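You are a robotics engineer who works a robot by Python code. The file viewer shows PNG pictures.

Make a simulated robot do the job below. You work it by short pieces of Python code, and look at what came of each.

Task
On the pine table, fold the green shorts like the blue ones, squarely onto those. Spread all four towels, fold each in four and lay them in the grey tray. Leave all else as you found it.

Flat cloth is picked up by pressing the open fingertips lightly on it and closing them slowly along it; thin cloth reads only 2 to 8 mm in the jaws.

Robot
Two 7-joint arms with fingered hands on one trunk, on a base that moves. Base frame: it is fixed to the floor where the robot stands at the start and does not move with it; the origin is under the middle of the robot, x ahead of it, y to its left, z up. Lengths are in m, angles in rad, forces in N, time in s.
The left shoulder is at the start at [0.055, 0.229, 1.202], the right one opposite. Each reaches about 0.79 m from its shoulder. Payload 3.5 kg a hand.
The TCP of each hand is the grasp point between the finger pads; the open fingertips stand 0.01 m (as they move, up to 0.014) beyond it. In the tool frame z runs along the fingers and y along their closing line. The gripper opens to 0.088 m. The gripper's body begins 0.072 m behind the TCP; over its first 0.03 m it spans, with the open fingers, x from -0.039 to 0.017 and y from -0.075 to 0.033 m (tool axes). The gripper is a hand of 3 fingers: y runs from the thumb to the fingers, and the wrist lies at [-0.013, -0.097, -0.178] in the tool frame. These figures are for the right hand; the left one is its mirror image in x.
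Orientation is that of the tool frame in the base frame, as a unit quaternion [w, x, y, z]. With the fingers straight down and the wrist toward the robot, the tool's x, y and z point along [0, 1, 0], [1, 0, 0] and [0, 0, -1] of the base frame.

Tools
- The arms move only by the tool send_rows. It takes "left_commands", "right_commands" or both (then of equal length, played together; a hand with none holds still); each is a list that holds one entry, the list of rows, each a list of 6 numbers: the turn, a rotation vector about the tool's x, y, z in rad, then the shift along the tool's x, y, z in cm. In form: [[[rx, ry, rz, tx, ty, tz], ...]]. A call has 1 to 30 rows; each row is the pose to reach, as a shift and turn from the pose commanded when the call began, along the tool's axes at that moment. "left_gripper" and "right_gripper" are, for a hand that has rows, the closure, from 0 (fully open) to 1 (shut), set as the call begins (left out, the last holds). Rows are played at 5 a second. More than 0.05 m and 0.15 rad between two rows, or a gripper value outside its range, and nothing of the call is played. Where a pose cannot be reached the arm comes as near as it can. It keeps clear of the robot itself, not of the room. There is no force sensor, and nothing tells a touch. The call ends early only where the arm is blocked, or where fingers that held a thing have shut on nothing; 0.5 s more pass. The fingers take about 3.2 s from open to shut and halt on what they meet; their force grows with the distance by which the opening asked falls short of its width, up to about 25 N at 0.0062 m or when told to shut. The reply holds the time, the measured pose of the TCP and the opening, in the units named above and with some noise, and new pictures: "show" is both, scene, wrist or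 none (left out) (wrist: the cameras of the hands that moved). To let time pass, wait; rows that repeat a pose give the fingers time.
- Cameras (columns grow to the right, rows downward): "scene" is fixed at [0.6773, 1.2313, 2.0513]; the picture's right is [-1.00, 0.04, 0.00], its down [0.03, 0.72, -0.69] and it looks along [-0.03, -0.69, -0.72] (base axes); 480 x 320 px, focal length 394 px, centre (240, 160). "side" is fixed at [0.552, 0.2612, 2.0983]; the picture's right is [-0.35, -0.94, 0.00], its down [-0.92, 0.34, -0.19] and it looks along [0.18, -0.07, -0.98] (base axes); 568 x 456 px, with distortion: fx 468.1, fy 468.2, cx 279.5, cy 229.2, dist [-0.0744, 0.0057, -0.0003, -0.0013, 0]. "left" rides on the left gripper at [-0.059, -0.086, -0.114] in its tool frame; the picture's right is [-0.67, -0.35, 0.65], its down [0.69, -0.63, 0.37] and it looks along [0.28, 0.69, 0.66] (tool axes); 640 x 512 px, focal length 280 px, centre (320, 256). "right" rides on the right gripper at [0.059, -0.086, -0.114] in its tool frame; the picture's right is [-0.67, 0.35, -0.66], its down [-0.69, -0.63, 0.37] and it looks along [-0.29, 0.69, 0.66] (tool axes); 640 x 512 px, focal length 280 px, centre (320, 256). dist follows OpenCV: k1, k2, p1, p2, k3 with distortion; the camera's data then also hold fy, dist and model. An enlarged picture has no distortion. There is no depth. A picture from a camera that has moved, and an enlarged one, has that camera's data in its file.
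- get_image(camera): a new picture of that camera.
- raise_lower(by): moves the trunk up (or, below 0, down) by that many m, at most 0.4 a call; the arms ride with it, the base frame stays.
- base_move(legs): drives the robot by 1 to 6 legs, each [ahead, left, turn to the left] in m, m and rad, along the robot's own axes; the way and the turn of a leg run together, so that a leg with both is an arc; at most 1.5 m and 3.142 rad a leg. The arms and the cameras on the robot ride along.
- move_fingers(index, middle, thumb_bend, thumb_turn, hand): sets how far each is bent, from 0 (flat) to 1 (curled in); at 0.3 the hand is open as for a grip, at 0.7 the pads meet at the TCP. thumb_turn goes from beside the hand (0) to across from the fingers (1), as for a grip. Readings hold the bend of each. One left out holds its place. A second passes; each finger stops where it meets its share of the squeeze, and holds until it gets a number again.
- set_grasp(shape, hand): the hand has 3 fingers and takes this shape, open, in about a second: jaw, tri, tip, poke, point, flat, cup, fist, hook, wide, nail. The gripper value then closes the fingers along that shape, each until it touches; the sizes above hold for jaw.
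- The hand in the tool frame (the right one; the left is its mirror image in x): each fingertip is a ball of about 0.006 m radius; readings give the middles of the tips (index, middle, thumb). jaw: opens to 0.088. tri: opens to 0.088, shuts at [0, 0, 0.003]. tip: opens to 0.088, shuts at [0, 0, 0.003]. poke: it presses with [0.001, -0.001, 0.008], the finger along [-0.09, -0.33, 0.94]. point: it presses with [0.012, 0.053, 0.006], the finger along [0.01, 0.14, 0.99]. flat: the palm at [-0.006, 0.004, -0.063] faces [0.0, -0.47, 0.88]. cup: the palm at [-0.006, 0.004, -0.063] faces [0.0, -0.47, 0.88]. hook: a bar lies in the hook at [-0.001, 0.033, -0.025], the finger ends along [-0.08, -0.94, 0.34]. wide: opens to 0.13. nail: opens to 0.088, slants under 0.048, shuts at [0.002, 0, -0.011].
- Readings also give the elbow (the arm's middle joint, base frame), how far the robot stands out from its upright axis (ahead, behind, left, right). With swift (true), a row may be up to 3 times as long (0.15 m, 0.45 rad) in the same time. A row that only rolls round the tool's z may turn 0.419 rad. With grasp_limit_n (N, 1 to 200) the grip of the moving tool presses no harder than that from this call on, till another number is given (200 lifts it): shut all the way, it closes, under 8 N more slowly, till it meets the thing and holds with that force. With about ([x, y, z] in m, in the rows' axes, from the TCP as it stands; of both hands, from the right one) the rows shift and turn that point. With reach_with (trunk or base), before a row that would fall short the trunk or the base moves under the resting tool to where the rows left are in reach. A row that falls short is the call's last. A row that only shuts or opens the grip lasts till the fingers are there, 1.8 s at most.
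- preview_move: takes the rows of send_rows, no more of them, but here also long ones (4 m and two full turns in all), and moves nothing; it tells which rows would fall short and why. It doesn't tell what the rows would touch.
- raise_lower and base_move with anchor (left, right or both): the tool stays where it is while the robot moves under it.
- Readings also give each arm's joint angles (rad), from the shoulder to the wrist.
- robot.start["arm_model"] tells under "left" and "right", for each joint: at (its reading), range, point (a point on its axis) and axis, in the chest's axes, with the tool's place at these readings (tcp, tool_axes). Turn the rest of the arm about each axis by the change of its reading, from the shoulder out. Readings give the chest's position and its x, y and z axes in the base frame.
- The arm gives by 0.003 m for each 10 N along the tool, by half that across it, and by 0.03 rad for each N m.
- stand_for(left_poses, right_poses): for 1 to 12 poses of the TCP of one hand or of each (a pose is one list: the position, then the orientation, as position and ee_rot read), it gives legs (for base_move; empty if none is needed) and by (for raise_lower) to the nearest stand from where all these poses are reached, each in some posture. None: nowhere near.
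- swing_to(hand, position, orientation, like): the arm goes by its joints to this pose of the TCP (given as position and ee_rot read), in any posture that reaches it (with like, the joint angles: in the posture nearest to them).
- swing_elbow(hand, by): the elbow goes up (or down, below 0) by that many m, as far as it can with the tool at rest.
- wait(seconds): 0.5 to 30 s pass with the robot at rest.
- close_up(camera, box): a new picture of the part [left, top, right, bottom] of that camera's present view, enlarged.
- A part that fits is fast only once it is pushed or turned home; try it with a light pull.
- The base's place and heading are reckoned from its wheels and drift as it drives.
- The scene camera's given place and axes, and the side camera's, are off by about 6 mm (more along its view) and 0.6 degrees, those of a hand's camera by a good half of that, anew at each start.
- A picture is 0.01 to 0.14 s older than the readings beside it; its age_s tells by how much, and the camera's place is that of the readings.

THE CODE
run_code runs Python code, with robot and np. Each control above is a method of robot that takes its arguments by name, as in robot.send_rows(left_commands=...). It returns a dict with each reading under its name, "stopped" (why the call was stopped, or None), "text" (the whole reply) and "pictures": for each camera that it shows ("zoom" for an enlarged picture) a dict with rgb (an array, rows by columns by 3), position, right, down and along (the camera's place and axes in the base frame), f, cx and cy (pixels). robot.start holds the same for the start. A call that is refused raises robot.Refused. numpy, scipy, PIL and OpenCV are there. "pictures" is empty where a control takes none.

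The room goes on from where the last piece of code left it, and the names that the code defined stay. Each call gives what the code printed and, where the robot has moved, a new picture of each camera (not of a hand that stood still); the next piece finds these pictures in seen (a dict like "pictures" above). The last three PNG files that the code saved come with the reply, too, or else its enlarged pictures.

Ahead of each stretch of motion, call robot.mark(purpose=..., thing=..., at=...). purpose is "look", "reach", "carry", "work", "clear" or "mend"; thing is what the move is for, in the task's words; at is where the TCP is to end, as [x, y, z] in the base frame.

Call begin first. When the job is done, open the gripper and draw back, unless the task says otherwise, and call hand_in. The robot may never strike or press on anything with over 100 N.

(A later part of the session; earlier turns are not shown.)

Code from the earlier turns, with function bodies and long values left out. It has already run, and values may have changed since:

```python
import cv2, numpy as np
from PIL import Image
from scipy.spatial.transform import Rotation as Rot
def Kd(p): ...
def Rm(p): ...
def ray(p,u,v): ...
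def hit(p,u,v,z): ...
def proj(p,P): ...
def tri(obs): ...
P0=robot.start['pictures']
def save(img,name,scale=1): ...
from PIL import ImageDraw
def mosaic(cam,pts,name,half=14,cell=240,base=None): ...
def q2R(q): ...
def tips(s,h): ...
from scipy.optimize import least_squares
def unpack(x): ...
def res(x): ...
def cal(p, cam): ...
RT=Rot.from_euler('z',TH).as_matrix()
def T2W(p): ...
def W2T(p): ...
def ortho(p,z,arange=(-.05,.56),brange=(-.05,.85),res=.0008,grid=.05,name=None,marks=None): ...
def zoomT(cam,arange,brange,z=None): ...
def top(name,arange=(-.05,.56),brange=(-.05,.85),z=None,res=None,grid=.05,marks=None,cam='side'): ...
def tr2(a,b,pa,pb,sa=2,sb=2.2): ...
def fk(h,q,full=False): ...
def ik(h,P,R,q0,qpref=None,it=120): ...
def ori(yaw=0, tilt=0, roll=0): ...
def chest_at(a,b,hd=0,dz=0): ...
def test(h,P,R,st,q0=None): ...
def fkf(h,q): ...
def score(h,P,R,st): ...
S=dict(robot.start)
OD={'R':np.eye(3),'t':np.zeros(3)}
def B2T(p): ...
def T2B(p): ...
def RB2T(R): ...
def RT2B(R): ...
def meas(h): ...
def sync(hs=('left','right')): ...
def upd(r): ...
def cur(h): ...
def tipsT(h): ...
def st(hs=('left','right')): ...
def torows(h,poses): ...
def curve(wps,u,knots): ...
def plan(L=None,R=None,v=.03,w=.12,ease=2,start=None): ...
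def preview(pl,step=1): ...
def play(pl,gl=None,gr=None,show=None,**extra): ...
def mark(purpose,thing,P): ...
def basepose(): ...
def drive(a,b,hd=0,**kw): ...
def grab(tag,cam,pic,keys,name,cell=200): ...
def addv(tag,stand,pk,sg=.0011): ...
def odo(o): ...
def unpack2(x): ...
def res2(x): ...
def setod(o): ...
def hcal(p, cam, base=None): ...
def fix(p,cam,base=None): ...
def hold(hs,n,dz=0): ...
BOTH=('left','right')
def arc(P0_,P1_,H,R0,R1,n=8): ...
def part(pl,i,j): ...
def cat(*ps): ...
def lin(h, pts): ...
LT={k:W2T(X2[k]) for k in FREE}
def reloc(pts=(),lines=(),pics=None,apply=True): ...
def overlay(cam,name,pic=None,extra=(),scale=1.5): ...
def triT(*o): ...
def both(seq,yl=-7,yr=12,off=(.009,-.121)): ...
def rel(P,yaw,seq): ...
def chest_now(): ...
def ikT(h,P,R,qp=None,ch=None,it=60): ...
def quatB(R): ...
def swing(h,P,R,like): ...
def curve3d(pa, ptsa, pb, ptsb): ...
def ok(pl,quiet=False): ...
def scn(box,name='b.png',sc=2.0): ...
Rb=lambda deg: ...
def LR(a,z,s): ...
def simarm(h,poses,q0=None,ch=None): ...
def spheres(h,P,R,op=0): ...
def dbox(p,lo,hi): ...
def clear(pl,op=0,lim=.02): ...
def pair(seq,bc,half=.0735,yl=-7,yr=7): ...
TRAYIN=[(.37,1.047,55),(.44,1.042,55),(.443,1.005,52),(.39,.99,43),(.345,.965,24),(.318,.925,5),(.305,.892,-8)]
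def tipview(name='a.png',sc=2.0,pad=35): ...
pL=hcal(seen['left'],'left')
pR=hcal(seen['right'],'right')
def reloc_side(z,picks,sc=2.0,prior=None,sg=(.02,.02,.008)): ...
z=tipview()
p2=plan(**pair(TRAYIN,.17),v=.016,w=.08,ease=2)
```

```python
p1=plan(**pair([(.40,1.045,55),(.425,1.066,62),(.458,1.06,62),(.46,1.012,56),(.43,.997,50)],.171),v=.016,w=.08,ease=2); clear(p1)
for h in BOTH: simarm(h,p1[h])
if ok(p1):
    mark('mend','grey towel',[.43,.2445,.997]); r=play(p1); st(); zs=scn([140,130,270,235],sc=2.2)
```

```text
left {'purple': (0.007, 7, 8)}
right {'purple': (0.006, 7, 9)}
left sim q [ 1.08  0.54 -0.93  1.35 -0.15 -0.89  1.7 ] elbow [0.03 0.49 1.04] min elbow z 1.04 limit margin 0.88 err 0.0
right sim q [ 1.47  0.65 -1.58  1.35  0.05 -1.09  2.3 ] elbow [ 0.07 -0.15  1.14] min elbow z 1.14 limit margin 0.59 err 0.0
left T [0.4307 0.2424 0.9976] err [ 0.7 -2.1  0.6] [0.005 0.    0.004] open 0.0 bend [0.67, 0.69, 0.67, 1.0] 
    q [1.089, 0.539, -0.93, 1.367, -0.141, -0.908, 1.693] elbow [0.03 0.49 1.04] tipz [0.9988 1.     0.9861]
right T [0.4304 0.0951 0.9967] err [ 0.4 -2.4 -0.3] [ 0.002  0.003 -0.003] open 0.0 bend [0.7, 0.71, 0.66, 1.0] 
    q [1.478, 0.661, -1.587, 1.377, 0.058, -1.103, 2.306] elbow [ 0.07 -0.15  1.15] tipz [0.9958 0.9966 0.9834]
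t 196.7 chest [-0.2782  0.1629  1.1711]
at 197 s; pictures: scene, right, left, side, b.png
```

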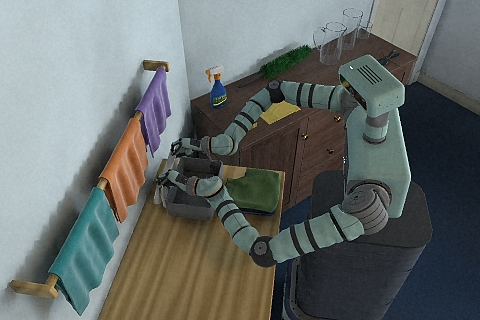

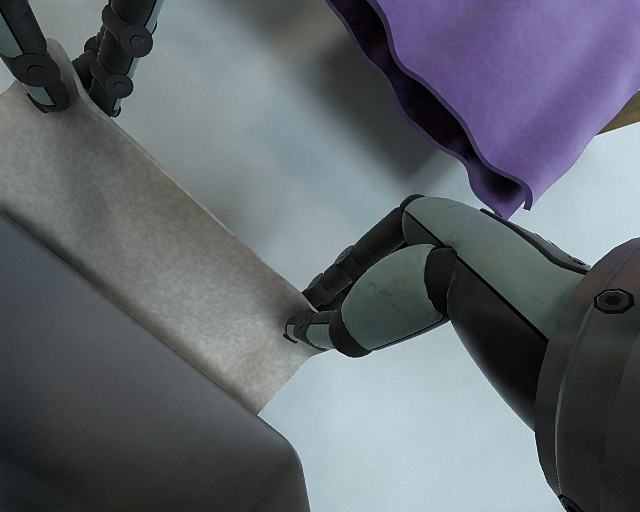

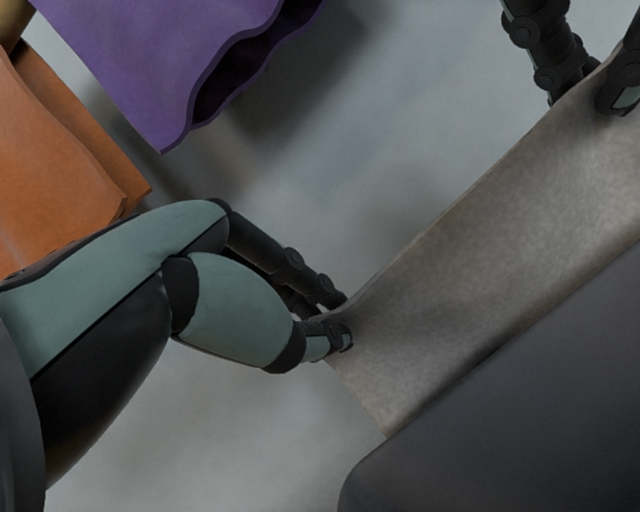

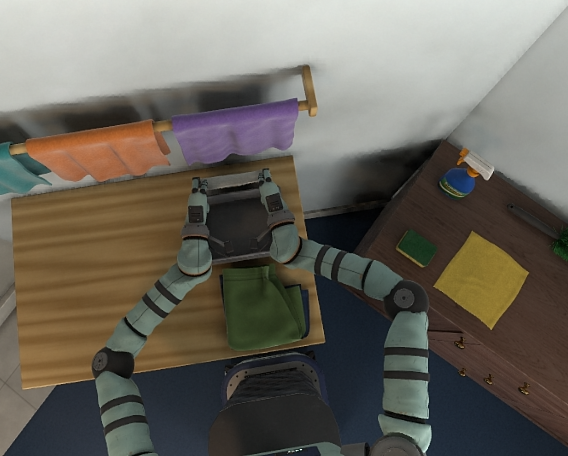

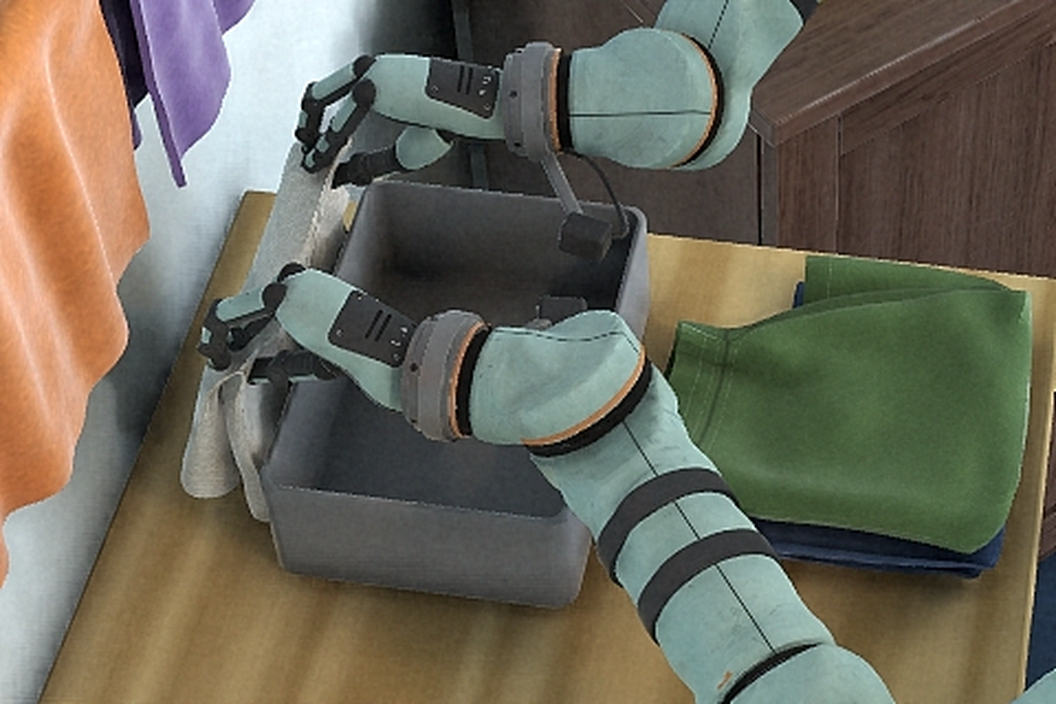

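```python
p2=plan(**pair([(.39,.988,42),(.343,.963,24),(.316,.925,5),(.303,.892,-8)],.172),v=.014,w=.08,ease=2); clear(p2)
if ok(p2):
    mark('carry','grey towel',[.303,.2455,.892]); r=play(p2); st(); zs=scn([150,140,260,235],sc=2.2); top('t1.png',(.2,.48),(.0,.34),z=.885,grid=.02)
```

```text
left {'nearwall': (0.013, 15, 2), 'lwall': (0.018, 15, 9), 'table': (0.018, 15, 4)}
right {'nearwall': (0.013, 15, 2), 'table': (0.018, 15, 4)}
left T [0.3028 0.2429 0.8937] err [-0.2 -2.6  1.7] [-0.003  0.002 -0.001] open 0.0 bend [0.71, 0.71, 0.7, 1.0] 
    q [1.161, 0.546, -0.911, 1.414, 1.237, -1.609, 1.323] elbow [0.04 0.48 1.06] tipz [0.8909 0.8906 0.892 ]
right T [0.3033 0.0973 0.8929] err [ 0.3 -1.2  0.9] [ 0.001  0.002 -0.005] open 0.0 bend [0.71, 0.72, 0.68, 1.0] 
    q [1.637, 0.663, -1.682, 1.414, 1.48, -1.084, 1.491] elbow [ 0.07 -0.14  1.19] tipz [0.8911 0.8915 0.8912]
t 200.7 chest [-0.2788  0.1629  1.1717]
at 201 s; pictures: scene, right, left, side, b.png, t1.png
```

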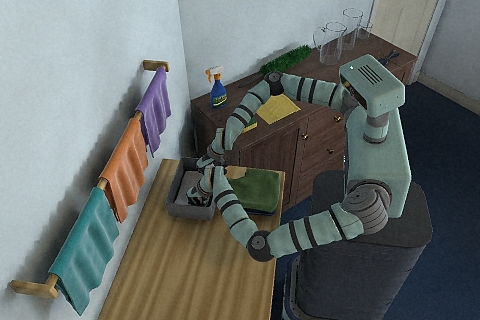

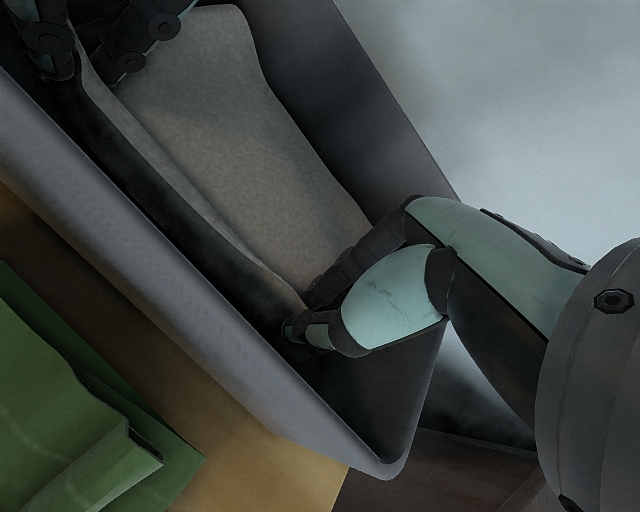

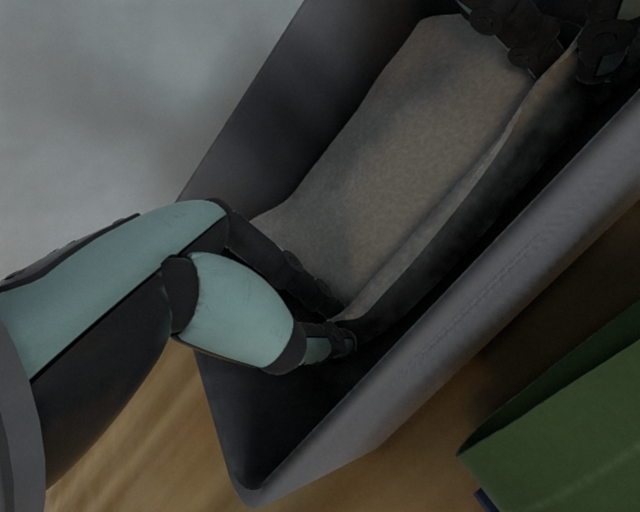

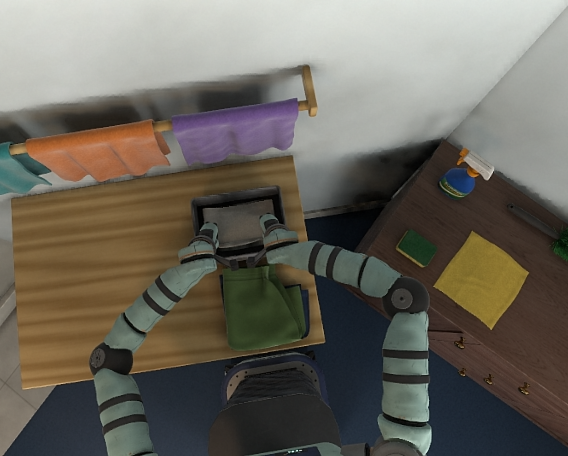

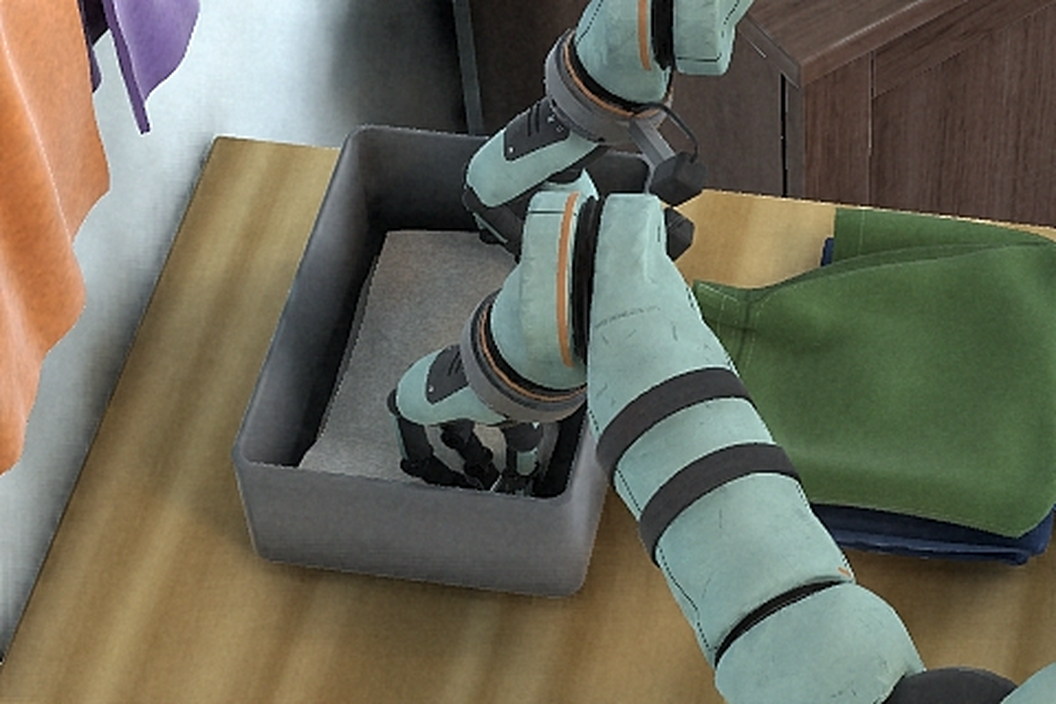

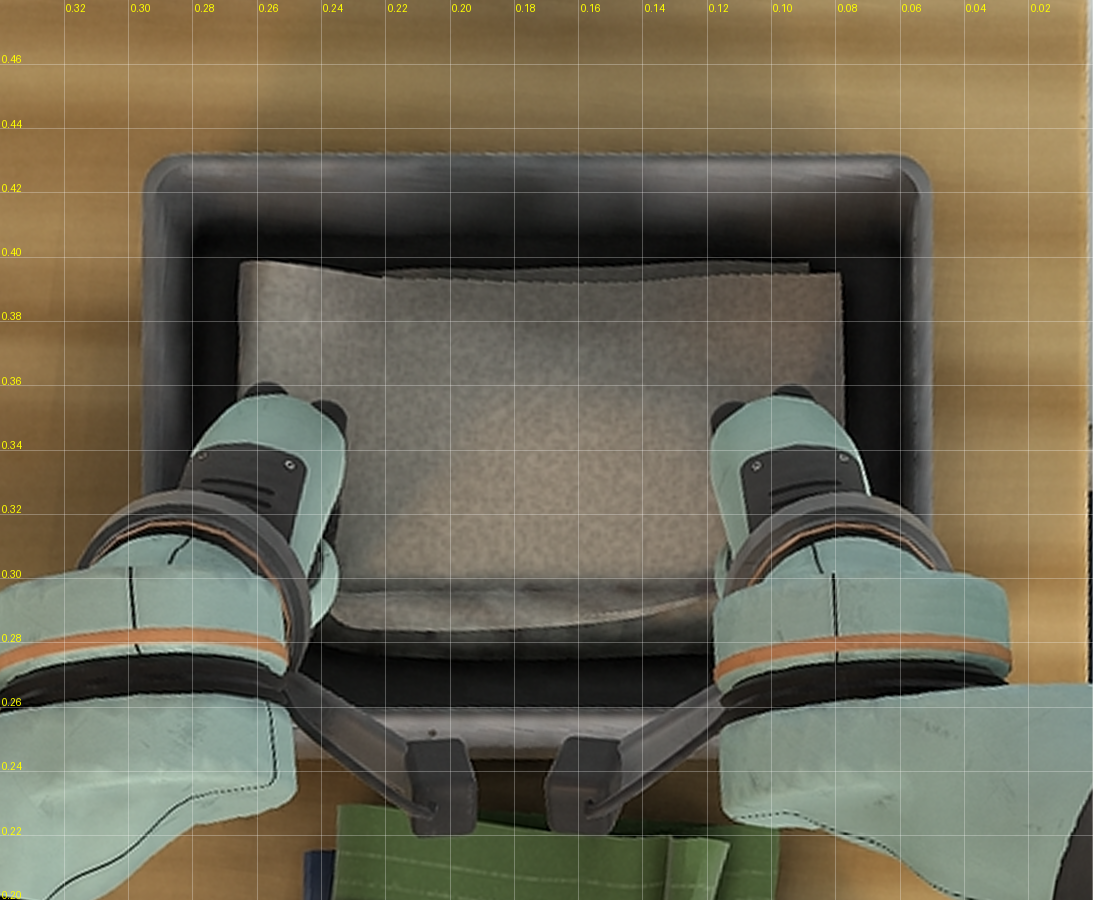

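```python
def tray_release(z0,bc=.172,half=.0735,a0=.303):
    seq=[(a0,z0+.001,-8),(a0,z0+.002,-8),(a0,z0+.004,-8),(a0-.001,z0+.007,-7),(a0-.002,z0+.011,-6),(a0-.002,z0+.018,-5),(a0-.002,z0+.03,-4),(a0-.002,z0+.05,-2),(a0-.003,z0+.075,0),(a0-.006,z0+.095,2),(a0-.01,z0+.105,3)]
    d=pair(seq,bc,half); return {'left':[(np.array(p),r_) for p,r_ in d['L']],'right':[(np.array(p),r_) for p,r_ in d['R']]}
pl=tray_release(.892); clear(pl,op=.02)
mark('clear','grey towel',[.293,.2455,.997]); r=play(pl,gl=.55,gr=.55); st(); zs=scn([150,140,260,235],sc=2.2); top('t1.png',(.2,.48),(.0,.34),z=.885,grid=.02)
```

```text
left {'nearwall': (0.005, 4, 2), 'lwall': (0.018, 4, 9), 'table': (0.016, 0, 4)}
right {'nearwall': (0.005, 4, 2), 'table': (0.016, 0, 4)}
left T [0.2929 0.2439 0.9977] err [-0.1 -1.6  0.7] [ 0.006 -0.    -0.002] open 0.0403 bend [0.52, 0.51, 0.5, 1.0] 
    q [1.246, 0.677, -0.864, 1.705, 1.269, -1.761, 1.52] elbow [0.05 0.51 1.1 ] tipz [0.9961 0.9953 0.9937]
right T [0.293  0.0966 0.9967] err [-0.  -1.9 -0.3] [ 0.001  0.002 -0.   ] open 0.039 bend [0.52, 0.52, 0.53, 1.0] 
    q [1.806, 0.836, -1.655, 1.71, 1.382, -1.187, 1.716] elbow [ 0.06 -0.17  1.25] tipz [0.9935 0.9948 0.9926]
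t 203.4 chest [-0.2786  0.1629  1.1709]
at 203 s; pictures: scene, right, left, side, b.png, t1.png
```

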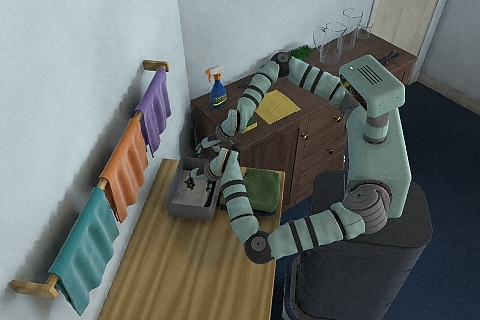

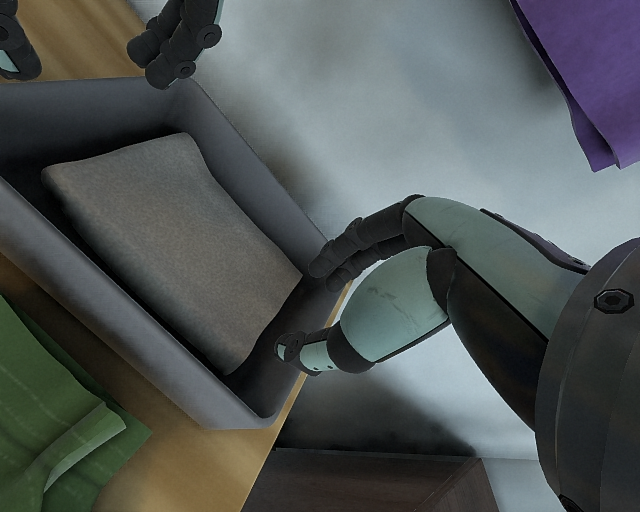

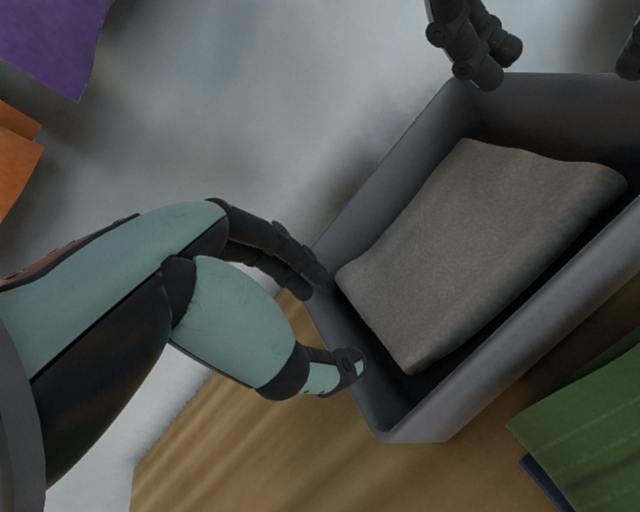

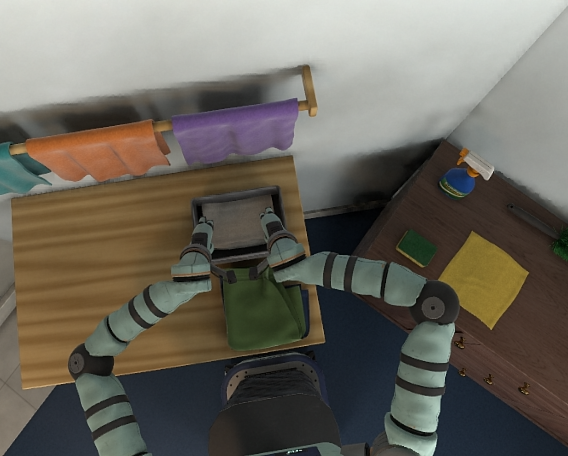

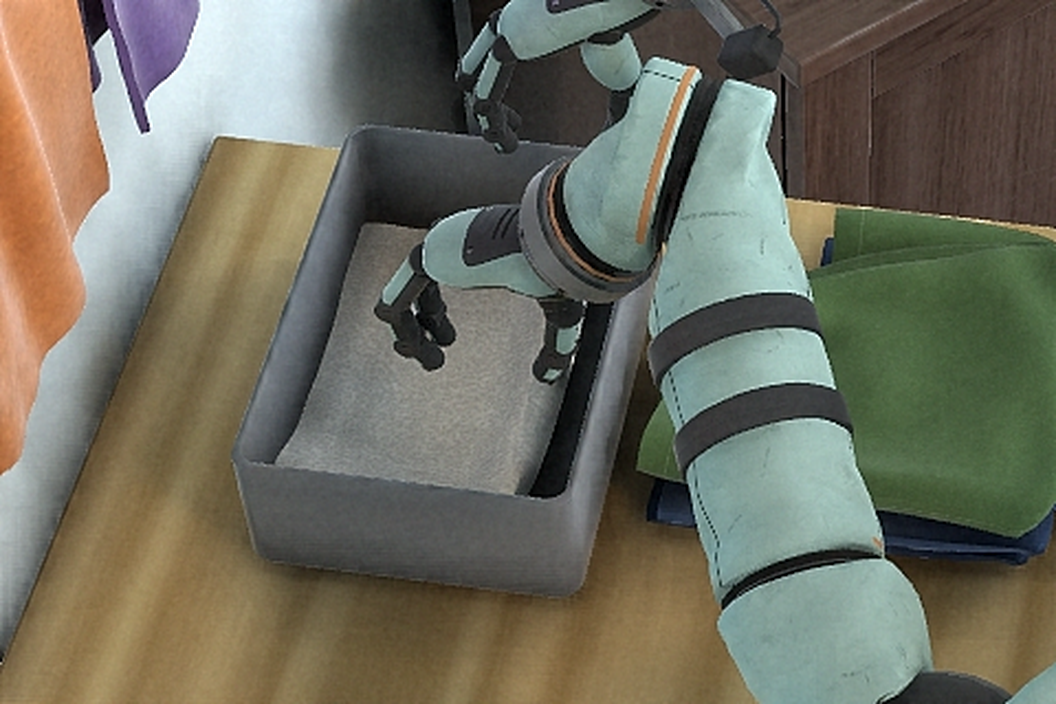

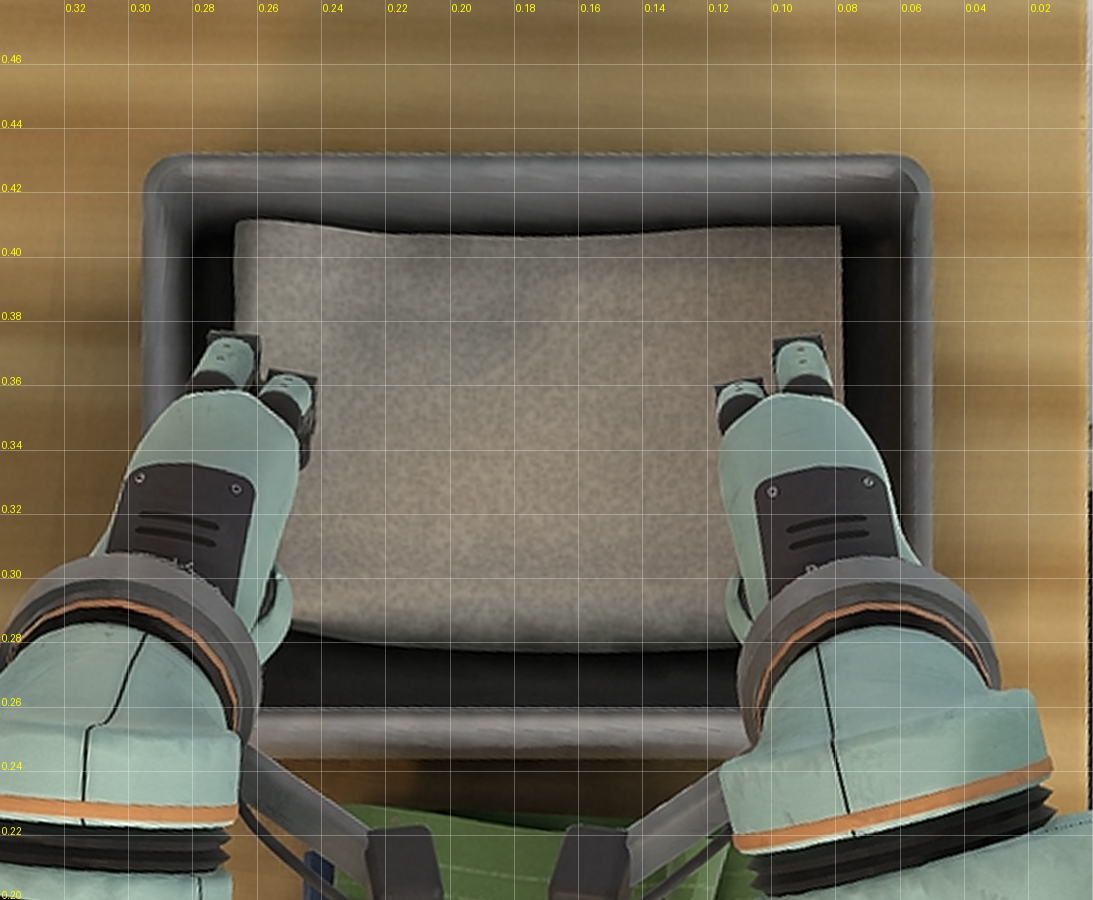

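```python
def hz(cam,box,name=None,sc=1):
    b=robot.get_image(camera=cam)['pictures'][cam]
    z=fix(robot.close_up(camera=cam,box=box)['pictures']['zoom'],cam,b)
    if name: save(z['rgb'],name,sc)
    return z
zl=hz('left',[0,0,200,160]); zr=hz('right',[490,70,640,190]); save(np.hstack([zl['rgb'],zr['rgb']]),'h.png')
zd=hz('side',[150,95,320,185],'a.png',2); zs=hz('scene',[125,85,195,175],'b.png',2.2)
```

```text
at 203 s; pictures: h.png, a.png, b.png
```

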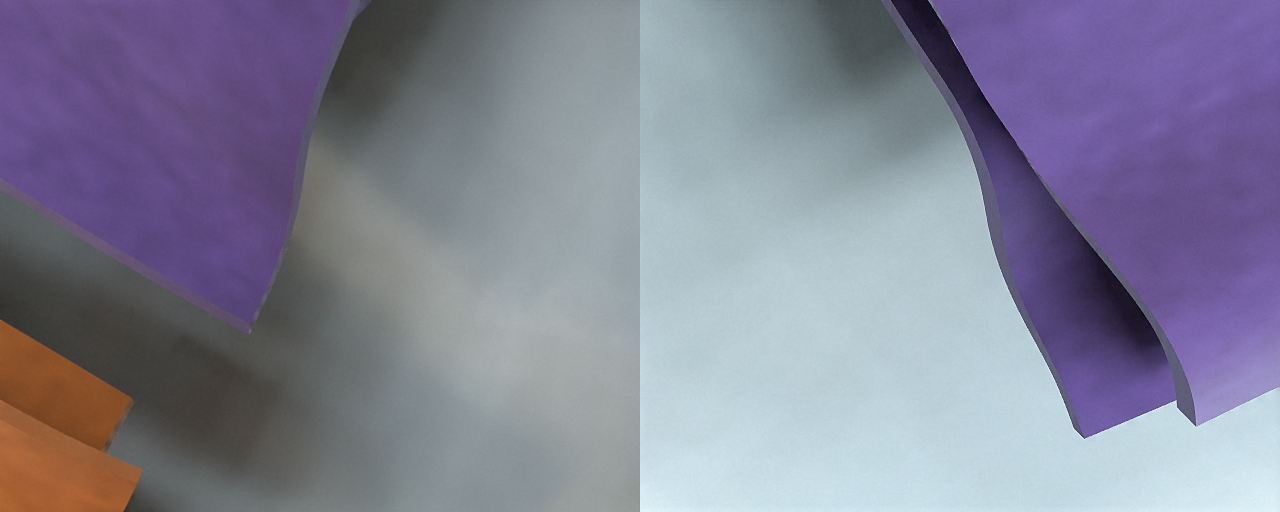

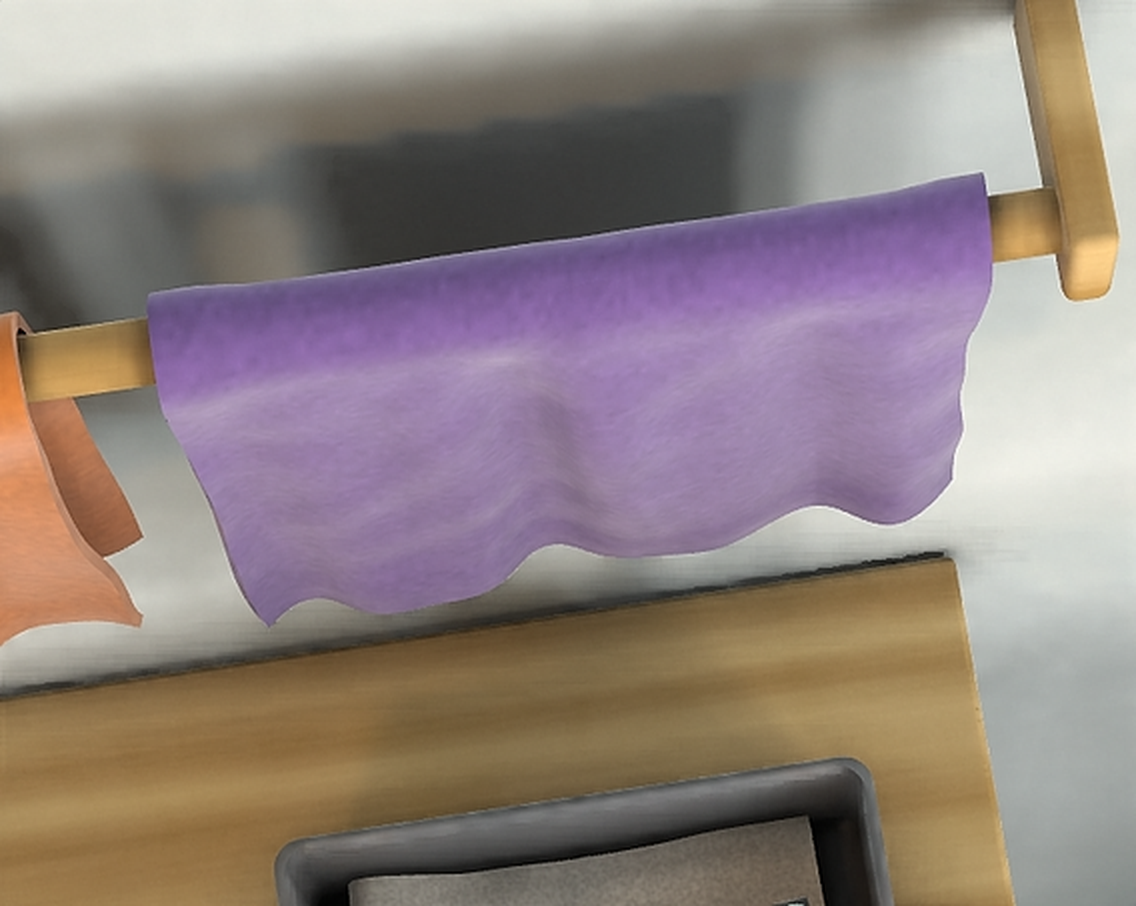

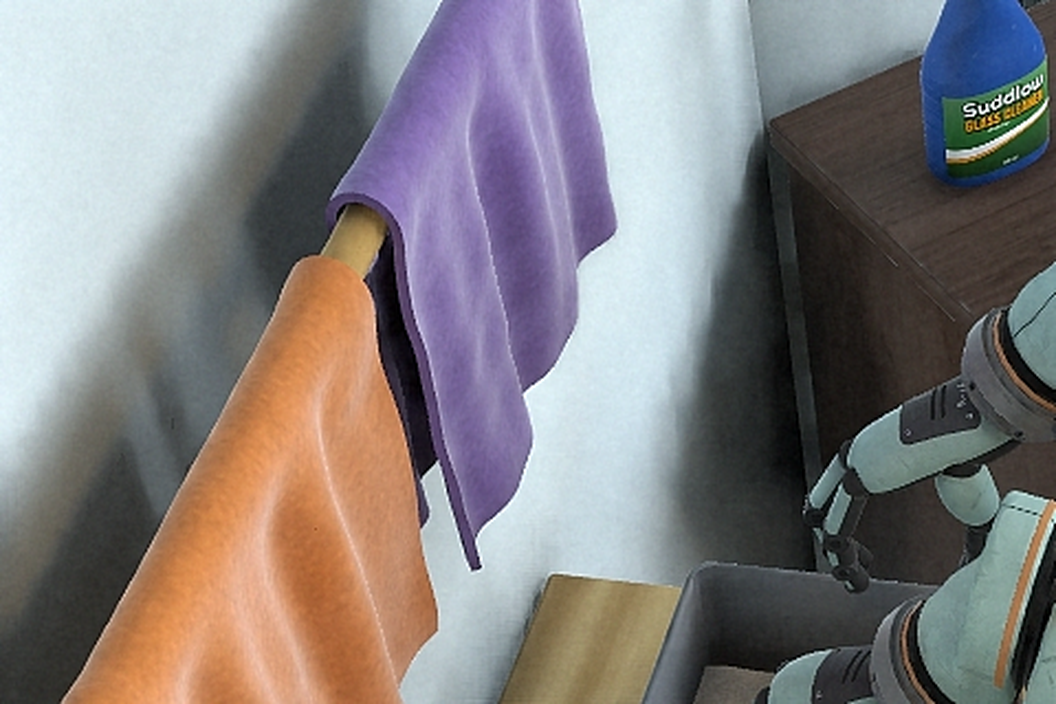

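```python
print('PBL',triT((zl,250,333),(zd,270/2,626/2),(zs,476/2.2,569/2.2)))
print('PBR',triT((zr,1196-640,425),(zd,951/2,485/2)))
print('left edge');curve3d(zl,[(125,257),(5,186)],zs,np.array([(476,569),(445,470),(425,390),(400,300)])/2.2)
print('bottom near left');curve3d(zd,np.array([(295,605),(325,598),(380,613)])/2,zl,[(250,333),(285,250),(305,160),(325,80),(357,5)])
print('bottom near right');curve3d(zd,np.array([(925,513),(890,524),(850,514)])/2,zr,np.array([(1180,407),(1172,365),(1150,320),(1100,250),(1035,170),(985,95)])-[640,0])
for a in [.445,.455,.465]:
    o,r_=ray(zr,1085-640,437); t=(a-W2T(o)[0])/(RT.T@r_)[0]; print('back right',W2T(o+r_*t))
print('orange front right',triT((zl,141,468),(zd,141/2,626/2)),'back',triT((zl,132,398),(zd,143/2,538/2)))
```

```text
PBL (array([0.4337, 0.2504, 1.1328]), [0.0011, 0.0009, 0.0009])
PBR (array([0.4417, 0.0243, 1.1463]), [0.0008, 0.0008])
left edge
(125, 257) [0.4357 0.2501 1.1515] 0.0004
(5, 186) [0.4368 0.2503 1.1675] 0.0002
bottom near left
(148, 302) [0.4381 0.2417 1.1344] 0.0001
(162, 299) [0.4386 0.2314 1.1354] 0.0
(190, 306) [0.43   0.2141 1.1373] 0.0
bottom near right
(462, 256) [0.4338 0.0333 1.1445] 0.0
(445, 262) [0.4315 0.0453 1.1453] 0.0
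(425, 257) [0.437  0.0577 1.1451] 0.0001
back right [0.445  0.0296 1.1353]
back right [0.455  0.025  1.1365]
back right [0.465  0.0205 1.1377]
orange front right (array([0.4383, 0.2884, 1.1387]), [0.0031, 0.0031]) back (array([0.4637, 0.2838, 1.1484]), [0.0019, 0.0019])
at 203 s; pictures: none, as the robot has not moved
```

```python
for rb in [-90,-70,-50]:
  for tl in [45]:
    GL=Rb(rb)@ori(-90,tl); GR=Rb(rb)@ori(90,tl)
    PL_=np.array([.438,.234,1.15]); PR_=np.array([.435,.04,1.162])
    pl=plan(L=[([.33,.30,1.09],Rb(rb/2)@ori(-55,28)),(PL_-.05*GL[:,2],GL),(PL_,GL)],R=[([.33,.0,1.09],Rb(rb/2)@ori(55,28)),(PR_-.05*GR[:,2],GR),(PR_,GR)],v=.03,w=.14)
    print(rb,tl,len(pl['left']),'z',GL[:,2],'y',GL[:,1]); simarm('left',pl['left']); simarm('right',pl['right']); clear(pl,op=.016,lim=.01)
```

```text
-90 45 22 z [ 0.7071 -0.7071  0.    ] y [-0.7071 -0.7071  0.    ]
left sim q [ 1.62  0.42 -1.24  0.1  -0.54  1.7  -0.55] elbow [0.08 0.4  1.18] min elbow z 1.09 limit margin 0.07 err 0.015
right sim q [ 1.6   0.5  -0.68  0.08 -1.16  1.84 -0.57] elbow [ 0.08 -0.1   1.19] min elbow z 1.05 limit margin 0.05 err 0.013
left {'purple': (-0.006, 21, 0), 'orange': (-0.012, 21, 11)}
right {'purple': (-0.006, 21, 0)}
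-70 45 20 z [ 0.6645 -0.7071 -0.2418] y [-0.6645 -0.7071  0.2418]
left sim q [ 1.68  0.55 -1.59  0.36 -0.16  1.54 -0.16] elbow [0.08 0.43 1.2 ] min elbow z 1.09 limit margin 0.16 err 0.021
right sim q [ 1.56  0.63 -0.96  0.36 -0.83  1.64 -0.07] elbow [ 0.08 -0.14  1.18] min elbow z 1.13 limit margin 0.16 err 0.019
left {'purple': (-0.006, 19, 0), 'orange': (-0.019, 19, 11)}
right {'purple': (-0.006, 19, 0)}
-50 45 18 z [ 0.5417 -0.7071 -0.4545] y [-0.5417 -0.7071  0.4545]
left sim q [ 1.53  0.46 -0.56  0.36  2.8  -1.64 -1.8 ] elbow [0.08 0.43 1.17] min elbow z 1.09 limit margin 0.06 err 0.04
right sim q [ 1.65  0.66 -1.31  0.36 -0.52  1.64  0.24] elbow [ 0.08 -0.14  1.2 ] min elbow z 1.2 limit margin 0.16 err 0.032
left {'purple': (-0.006, 16, 5), 'orange': (-0.029, 17, 12)}
right {'purple': (-0.006, 16, 5)}
at 203 s; pictures: none, as the robot has not moved
```

```python
Rz=lambda deg: Rot.from_euler('z',deg,degrees=True).as_matrix()
for yw,rl in [(32,90),(32,75)]:
    HL=ori(yw,0,-rl); HR=ori(-yw,0,rl)
    PL_=np.array([.436,.234,1.15]); PR_=np.array([.435,.04,1.162])
    pl=plan(L=[([.33,.28,1.09],ori(10,0,-45)),(PL_-.05*HL[:,2],HL),(PL_,HL)],R=[([.33,.02,1.09],ori(-10,0,45)),(PR_-.05*HR[:,2],HR),(PR_,HR)],v=.03,w=.14)
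    print(yw,rl,len(pl['left']),'z',HL[:,2],'y',HL[:,1]); ql=simarm('left',pl['left']); qr=simarm('right',pl['right']); clear(pl,op=.012,lim=.01)
    for rb in [45,80]:
        p2=plan(L=[([.22,.24,1.26],Rb(rb)@HL)],R=[([.22,.035,1.26],Rb(rb)@HR)],start={h:x[-1] for h,x in pl.items()})
        print(' rb',rb); simarm('left',p2['left'],ql); simarm('right',p2['right'],qr)
```

```text
32 90 16 z [ 0.5299 -0.848  -0.    ] y [0.848  0.5299 0.    ]
left sim q [ 1.    0.3  -0.21  1.37  0.5  -0.65  1.92] elbow [0.02 0.44 1.01] min elbow z 1.0 limit margin 0.7 err 0.0
right sim q [ 1.12  0.78 -0.69  1.43  0.36 -0.49  2.6 ] elbow [ 0.03 -0.22  1.09] min elbow z 1.09 limit margin 0.39 err 0.0
left {'purple': (-0.006, 14, 4), 'orange': (-0.009, 13, 8)}
right {'purple': (-0.006, 14, 4)}
 rb 45
left sim q [ 1.63  1.12 -0.77  2.    1.87 -1.65  2.97] elbow [0.   0.59 1.25] min elbow z 1.0 limit margin 0.03 err 0.069
right sim q [ 1.66  1.36 -0.88  2.03  1.93 -1.45  2.97] elbow [-0.04 -0.3   1.27] min elbow z 1.09 limit margin 0.03 err 0.011
 rb 80
left sim q [ 2.13  1.09 -1.42  1.51  2.7  -1.7   2.97] elbow [-0.01  0.54  1.35] min elbow z 1.01 limit margin 0.03 err 0.045
right sim q [ 2.03  1.21 -1.31  1.54  2.71 -1.82  2.97] elbow [-0.02 -0.25  1.33] min elbow z 1.1 limit margin 0.03 err 0.004
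32 75 15 z [ 0.5119 -0.8192 -0.2588] y [0.848  0.5299 0.    ]
left sim q [ 1.12  0.45 -0.37  1.38  0.68 -0.93  2.01] elbow [0.04 0.47 1.05] min elbow z 1.05 limit margin 0.78 err 0.0
right sim q [ 1.41  0.96 -1.08  1.44  0.71 -0.6   2.55] elbow [ 0.04 -0.24  1.17] min elbow z 1.17 limit margin 0.45 err 0.0
left {'purple': (-0.006, 13, 4), 'orange': (-0.009, 12, 8)}
right {'purple': (-0.006, 13, 4)}
 rb 45
left sim q [ 1.68  1.03 -0.75  1.8   2.14 -1.88  2.97] elbow [0.02 0.56 1.26] min elbow z 1.05 limit margin 0.03 err 0.015
right sim q [ 1.95  1.34 -1.2   1.84  2.23 -1.5   2.7 ] elbow [-0.04 -0.28  1.32] min elbow z 1.18 limit margin 0.3 err 0.0
 rb 80
left sim q [ 1.99  0.93 -1.19  1.24  2.83 -2.16  2.97] elbow [0.03 0.51 1.32] min elbow z 1.06 limit margin 0.03 err 0.023
right sim q [ 1.98  1.06 -1.23  1.27  2.83 -2.19  2.94] elbow [ 0.01 -0.22  1.32] min elbow z 1.18 limit margin 0.03 err 0.042
at 203 s; pictures: none, as the robot has not moved
```

```python
HL=ori(32,0,-80); GR=Rb(-80)@ori(90,48)
PLg=np.array([.4365,.2355,1.149])
pl=plan(L=[([.33,.28,1.08],ori(10,0,-38)),(PLg-.06*HL[:,2],HL)],R=[([.31,.04,1.07],Rb(-35)@ori(52,28)),([.355,-.01,1.15],GR)],v=.03,w=.14)
print(len(pl['left'])); ql=simarm('left',pl['left']); qr=simarm('right',pl['right']); clear(pl,op=.012,lim=.02)
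for a in [.40,.415,.43]: simarm('right',[(np.array([a,.045,1.165]),GR)],qr)
if ok(pl):
    mark('reach','purple towel',PLg); r=play(pl,gl=.7,gr=.55); st()
    zl=hz('left',[240,170,520,394],'a.png',1.4); zd=hz('side',[150,95,320,231],'b.png',1.6)
```

```text
20
left sim q [ 0.97  0.55 -0.27  1.57  0.74 -0.92  2.  ] elbow [0.02 0.51 1.03] min elbow z 1.03 limit margin 0.8 err 0.0
right sim q [ 1.18  0.84 -0.52  0.96 -1.07  1.57 -0.03] elbow [ 0.03 -0.23  1.11] min elbow z 1.06 limit margin 0.53 err 0.0
left {'orange': (-0.008, 18, 6)}
right {}
right sim q [ 1.42  0.64 -0.61  0.57 -1.13  1.66 -0.15] elbow [ 0.07 -0.16  1.15] min elbow z 1.15 limit margin 0.53 err 0.0
right sim q [ 1.57  0.53 -0.69  0.18 -1.17  1.86 -0.36] elbow [ 0.08 -0.11  1.19] min elbow z 1.19 limit margin 0.15 err 0.003
right sim q [ 1.51  0.59 -0.67  0.36 -1.1   1.72 -0.24] elbow [ 0.08 -0.13  1.17] min elbow z 1.17 limit margin 0.33 err 0.019
left T [0.4048 0.2827 1.1604] err [-0.4 -2.9  1. ] [ 0.003  0.004 -0.005] open 0.0252 bend [0.58, 0.58, 0.59, 1.0] 
    q [0.974, 0.541, -0.267, 1.587, 0.745, -0.941, 2.004] elbow [0.02 0.51 1.03] tipz [1.1646 1.151  1.1599]
right T [ 0.3553 -0.0128  1.1499] err [ 0.3 -2.8 -0.1] [0.009 0.002 0.001] open 0.039 bend [0.52, 0.52, 0.53, 1.0] 
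    q [1.175, 0.859, -0.541, 0.969, -1.026, 1.566, -0.04] elbow [ 0.03 -0.23  1.12] tipz [1.1479 1.1621 1.1456]
t 208.0 chest [-0.2786  0.1625  1.1721]
at 208 s; pictures: scene, right, left, side, a.png, b.png
```

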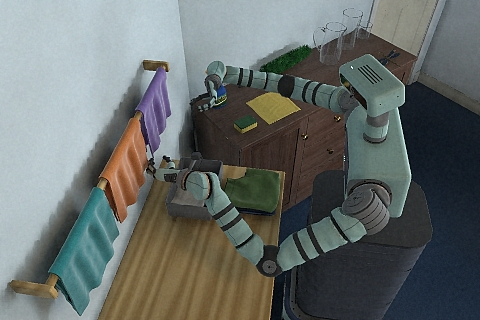

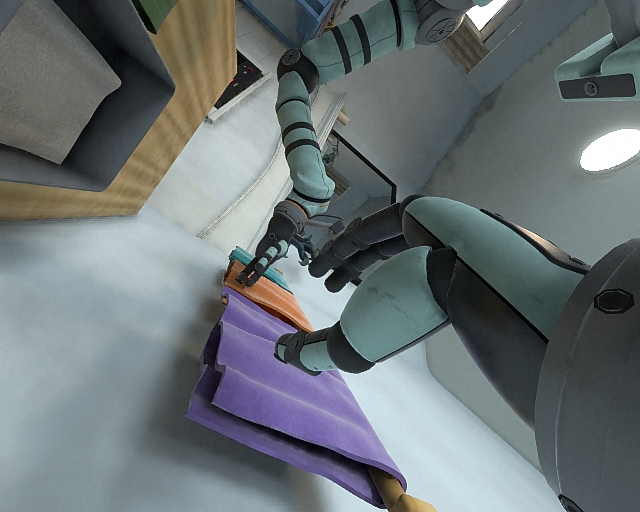

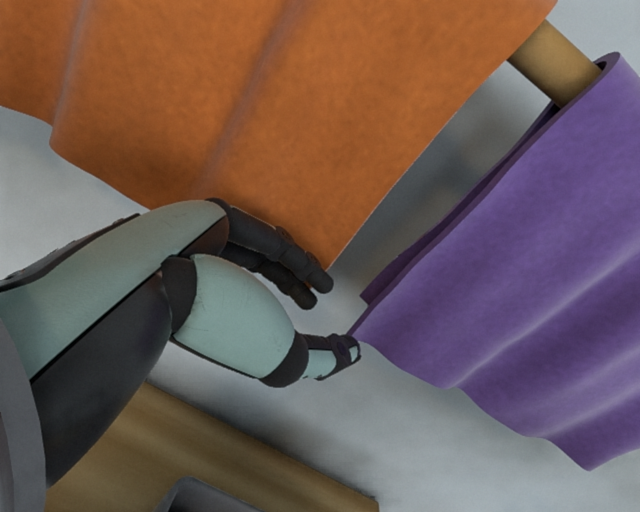

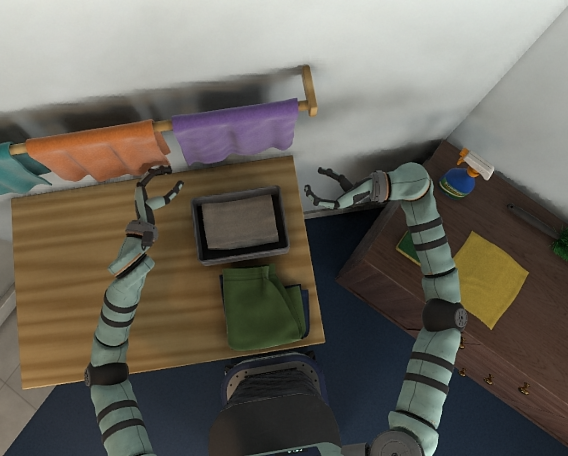

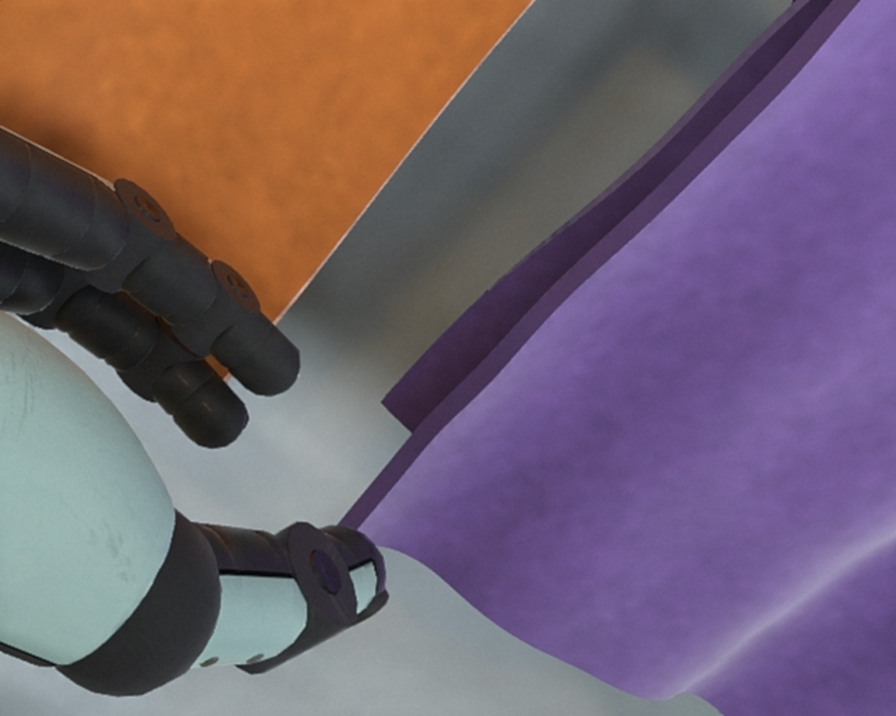

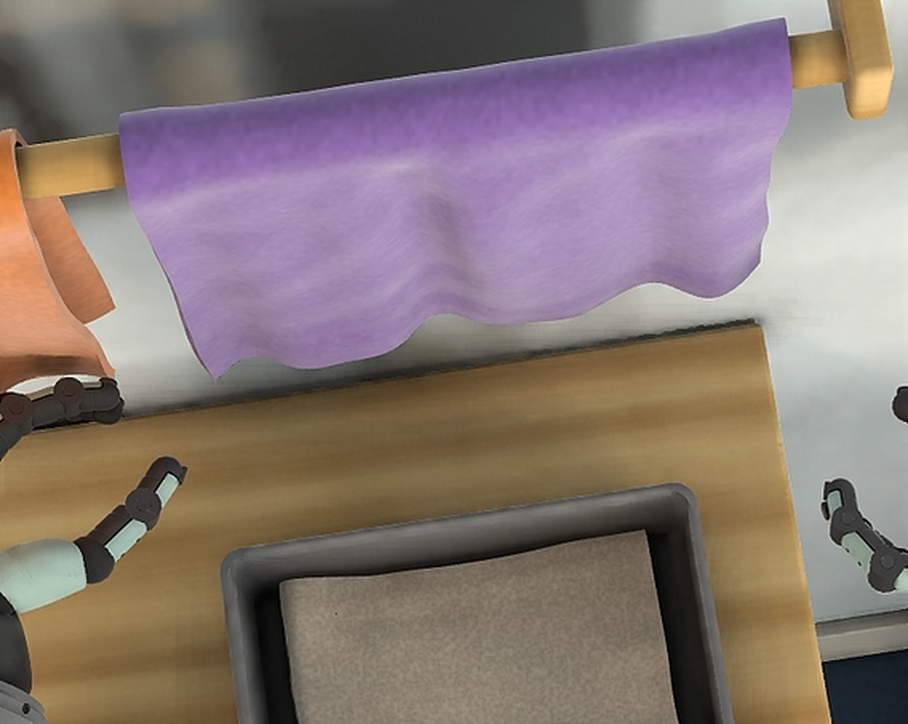

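```python
pl=plan(L=[(PLg+[0,.002,-.001],HL)],v=.012,ease=2); r=play(pl); st(['left'])
a=hz('left',[260,210,460,370])['rgb']; b=hz('right',[180,230,300,326])['rgb']; save(np.hstack([a,b]),'h.png'); zs=hz('scene',[125,115,205,185],'b.png',1.6)
```

```text
left T [0.4366 0.235  1.1489] err [ 0.1 -2.5  0.9] [ 0.003  0.004 -0.005] open 0.0252 bend [0.58, 0.58, 0.59, 1.0] 
    q [1.068, 0.41, -0.311, 1.393, 0.62, -0.852, 1.979] elbow [0.03 0.46 1.04] tipz [1.1531 1.1395 1.1484]
t 210.2 chest [-0.2785  0.1622  1.1721]
at 210 s; pictures: scene, left, side, h.png, b.png
```

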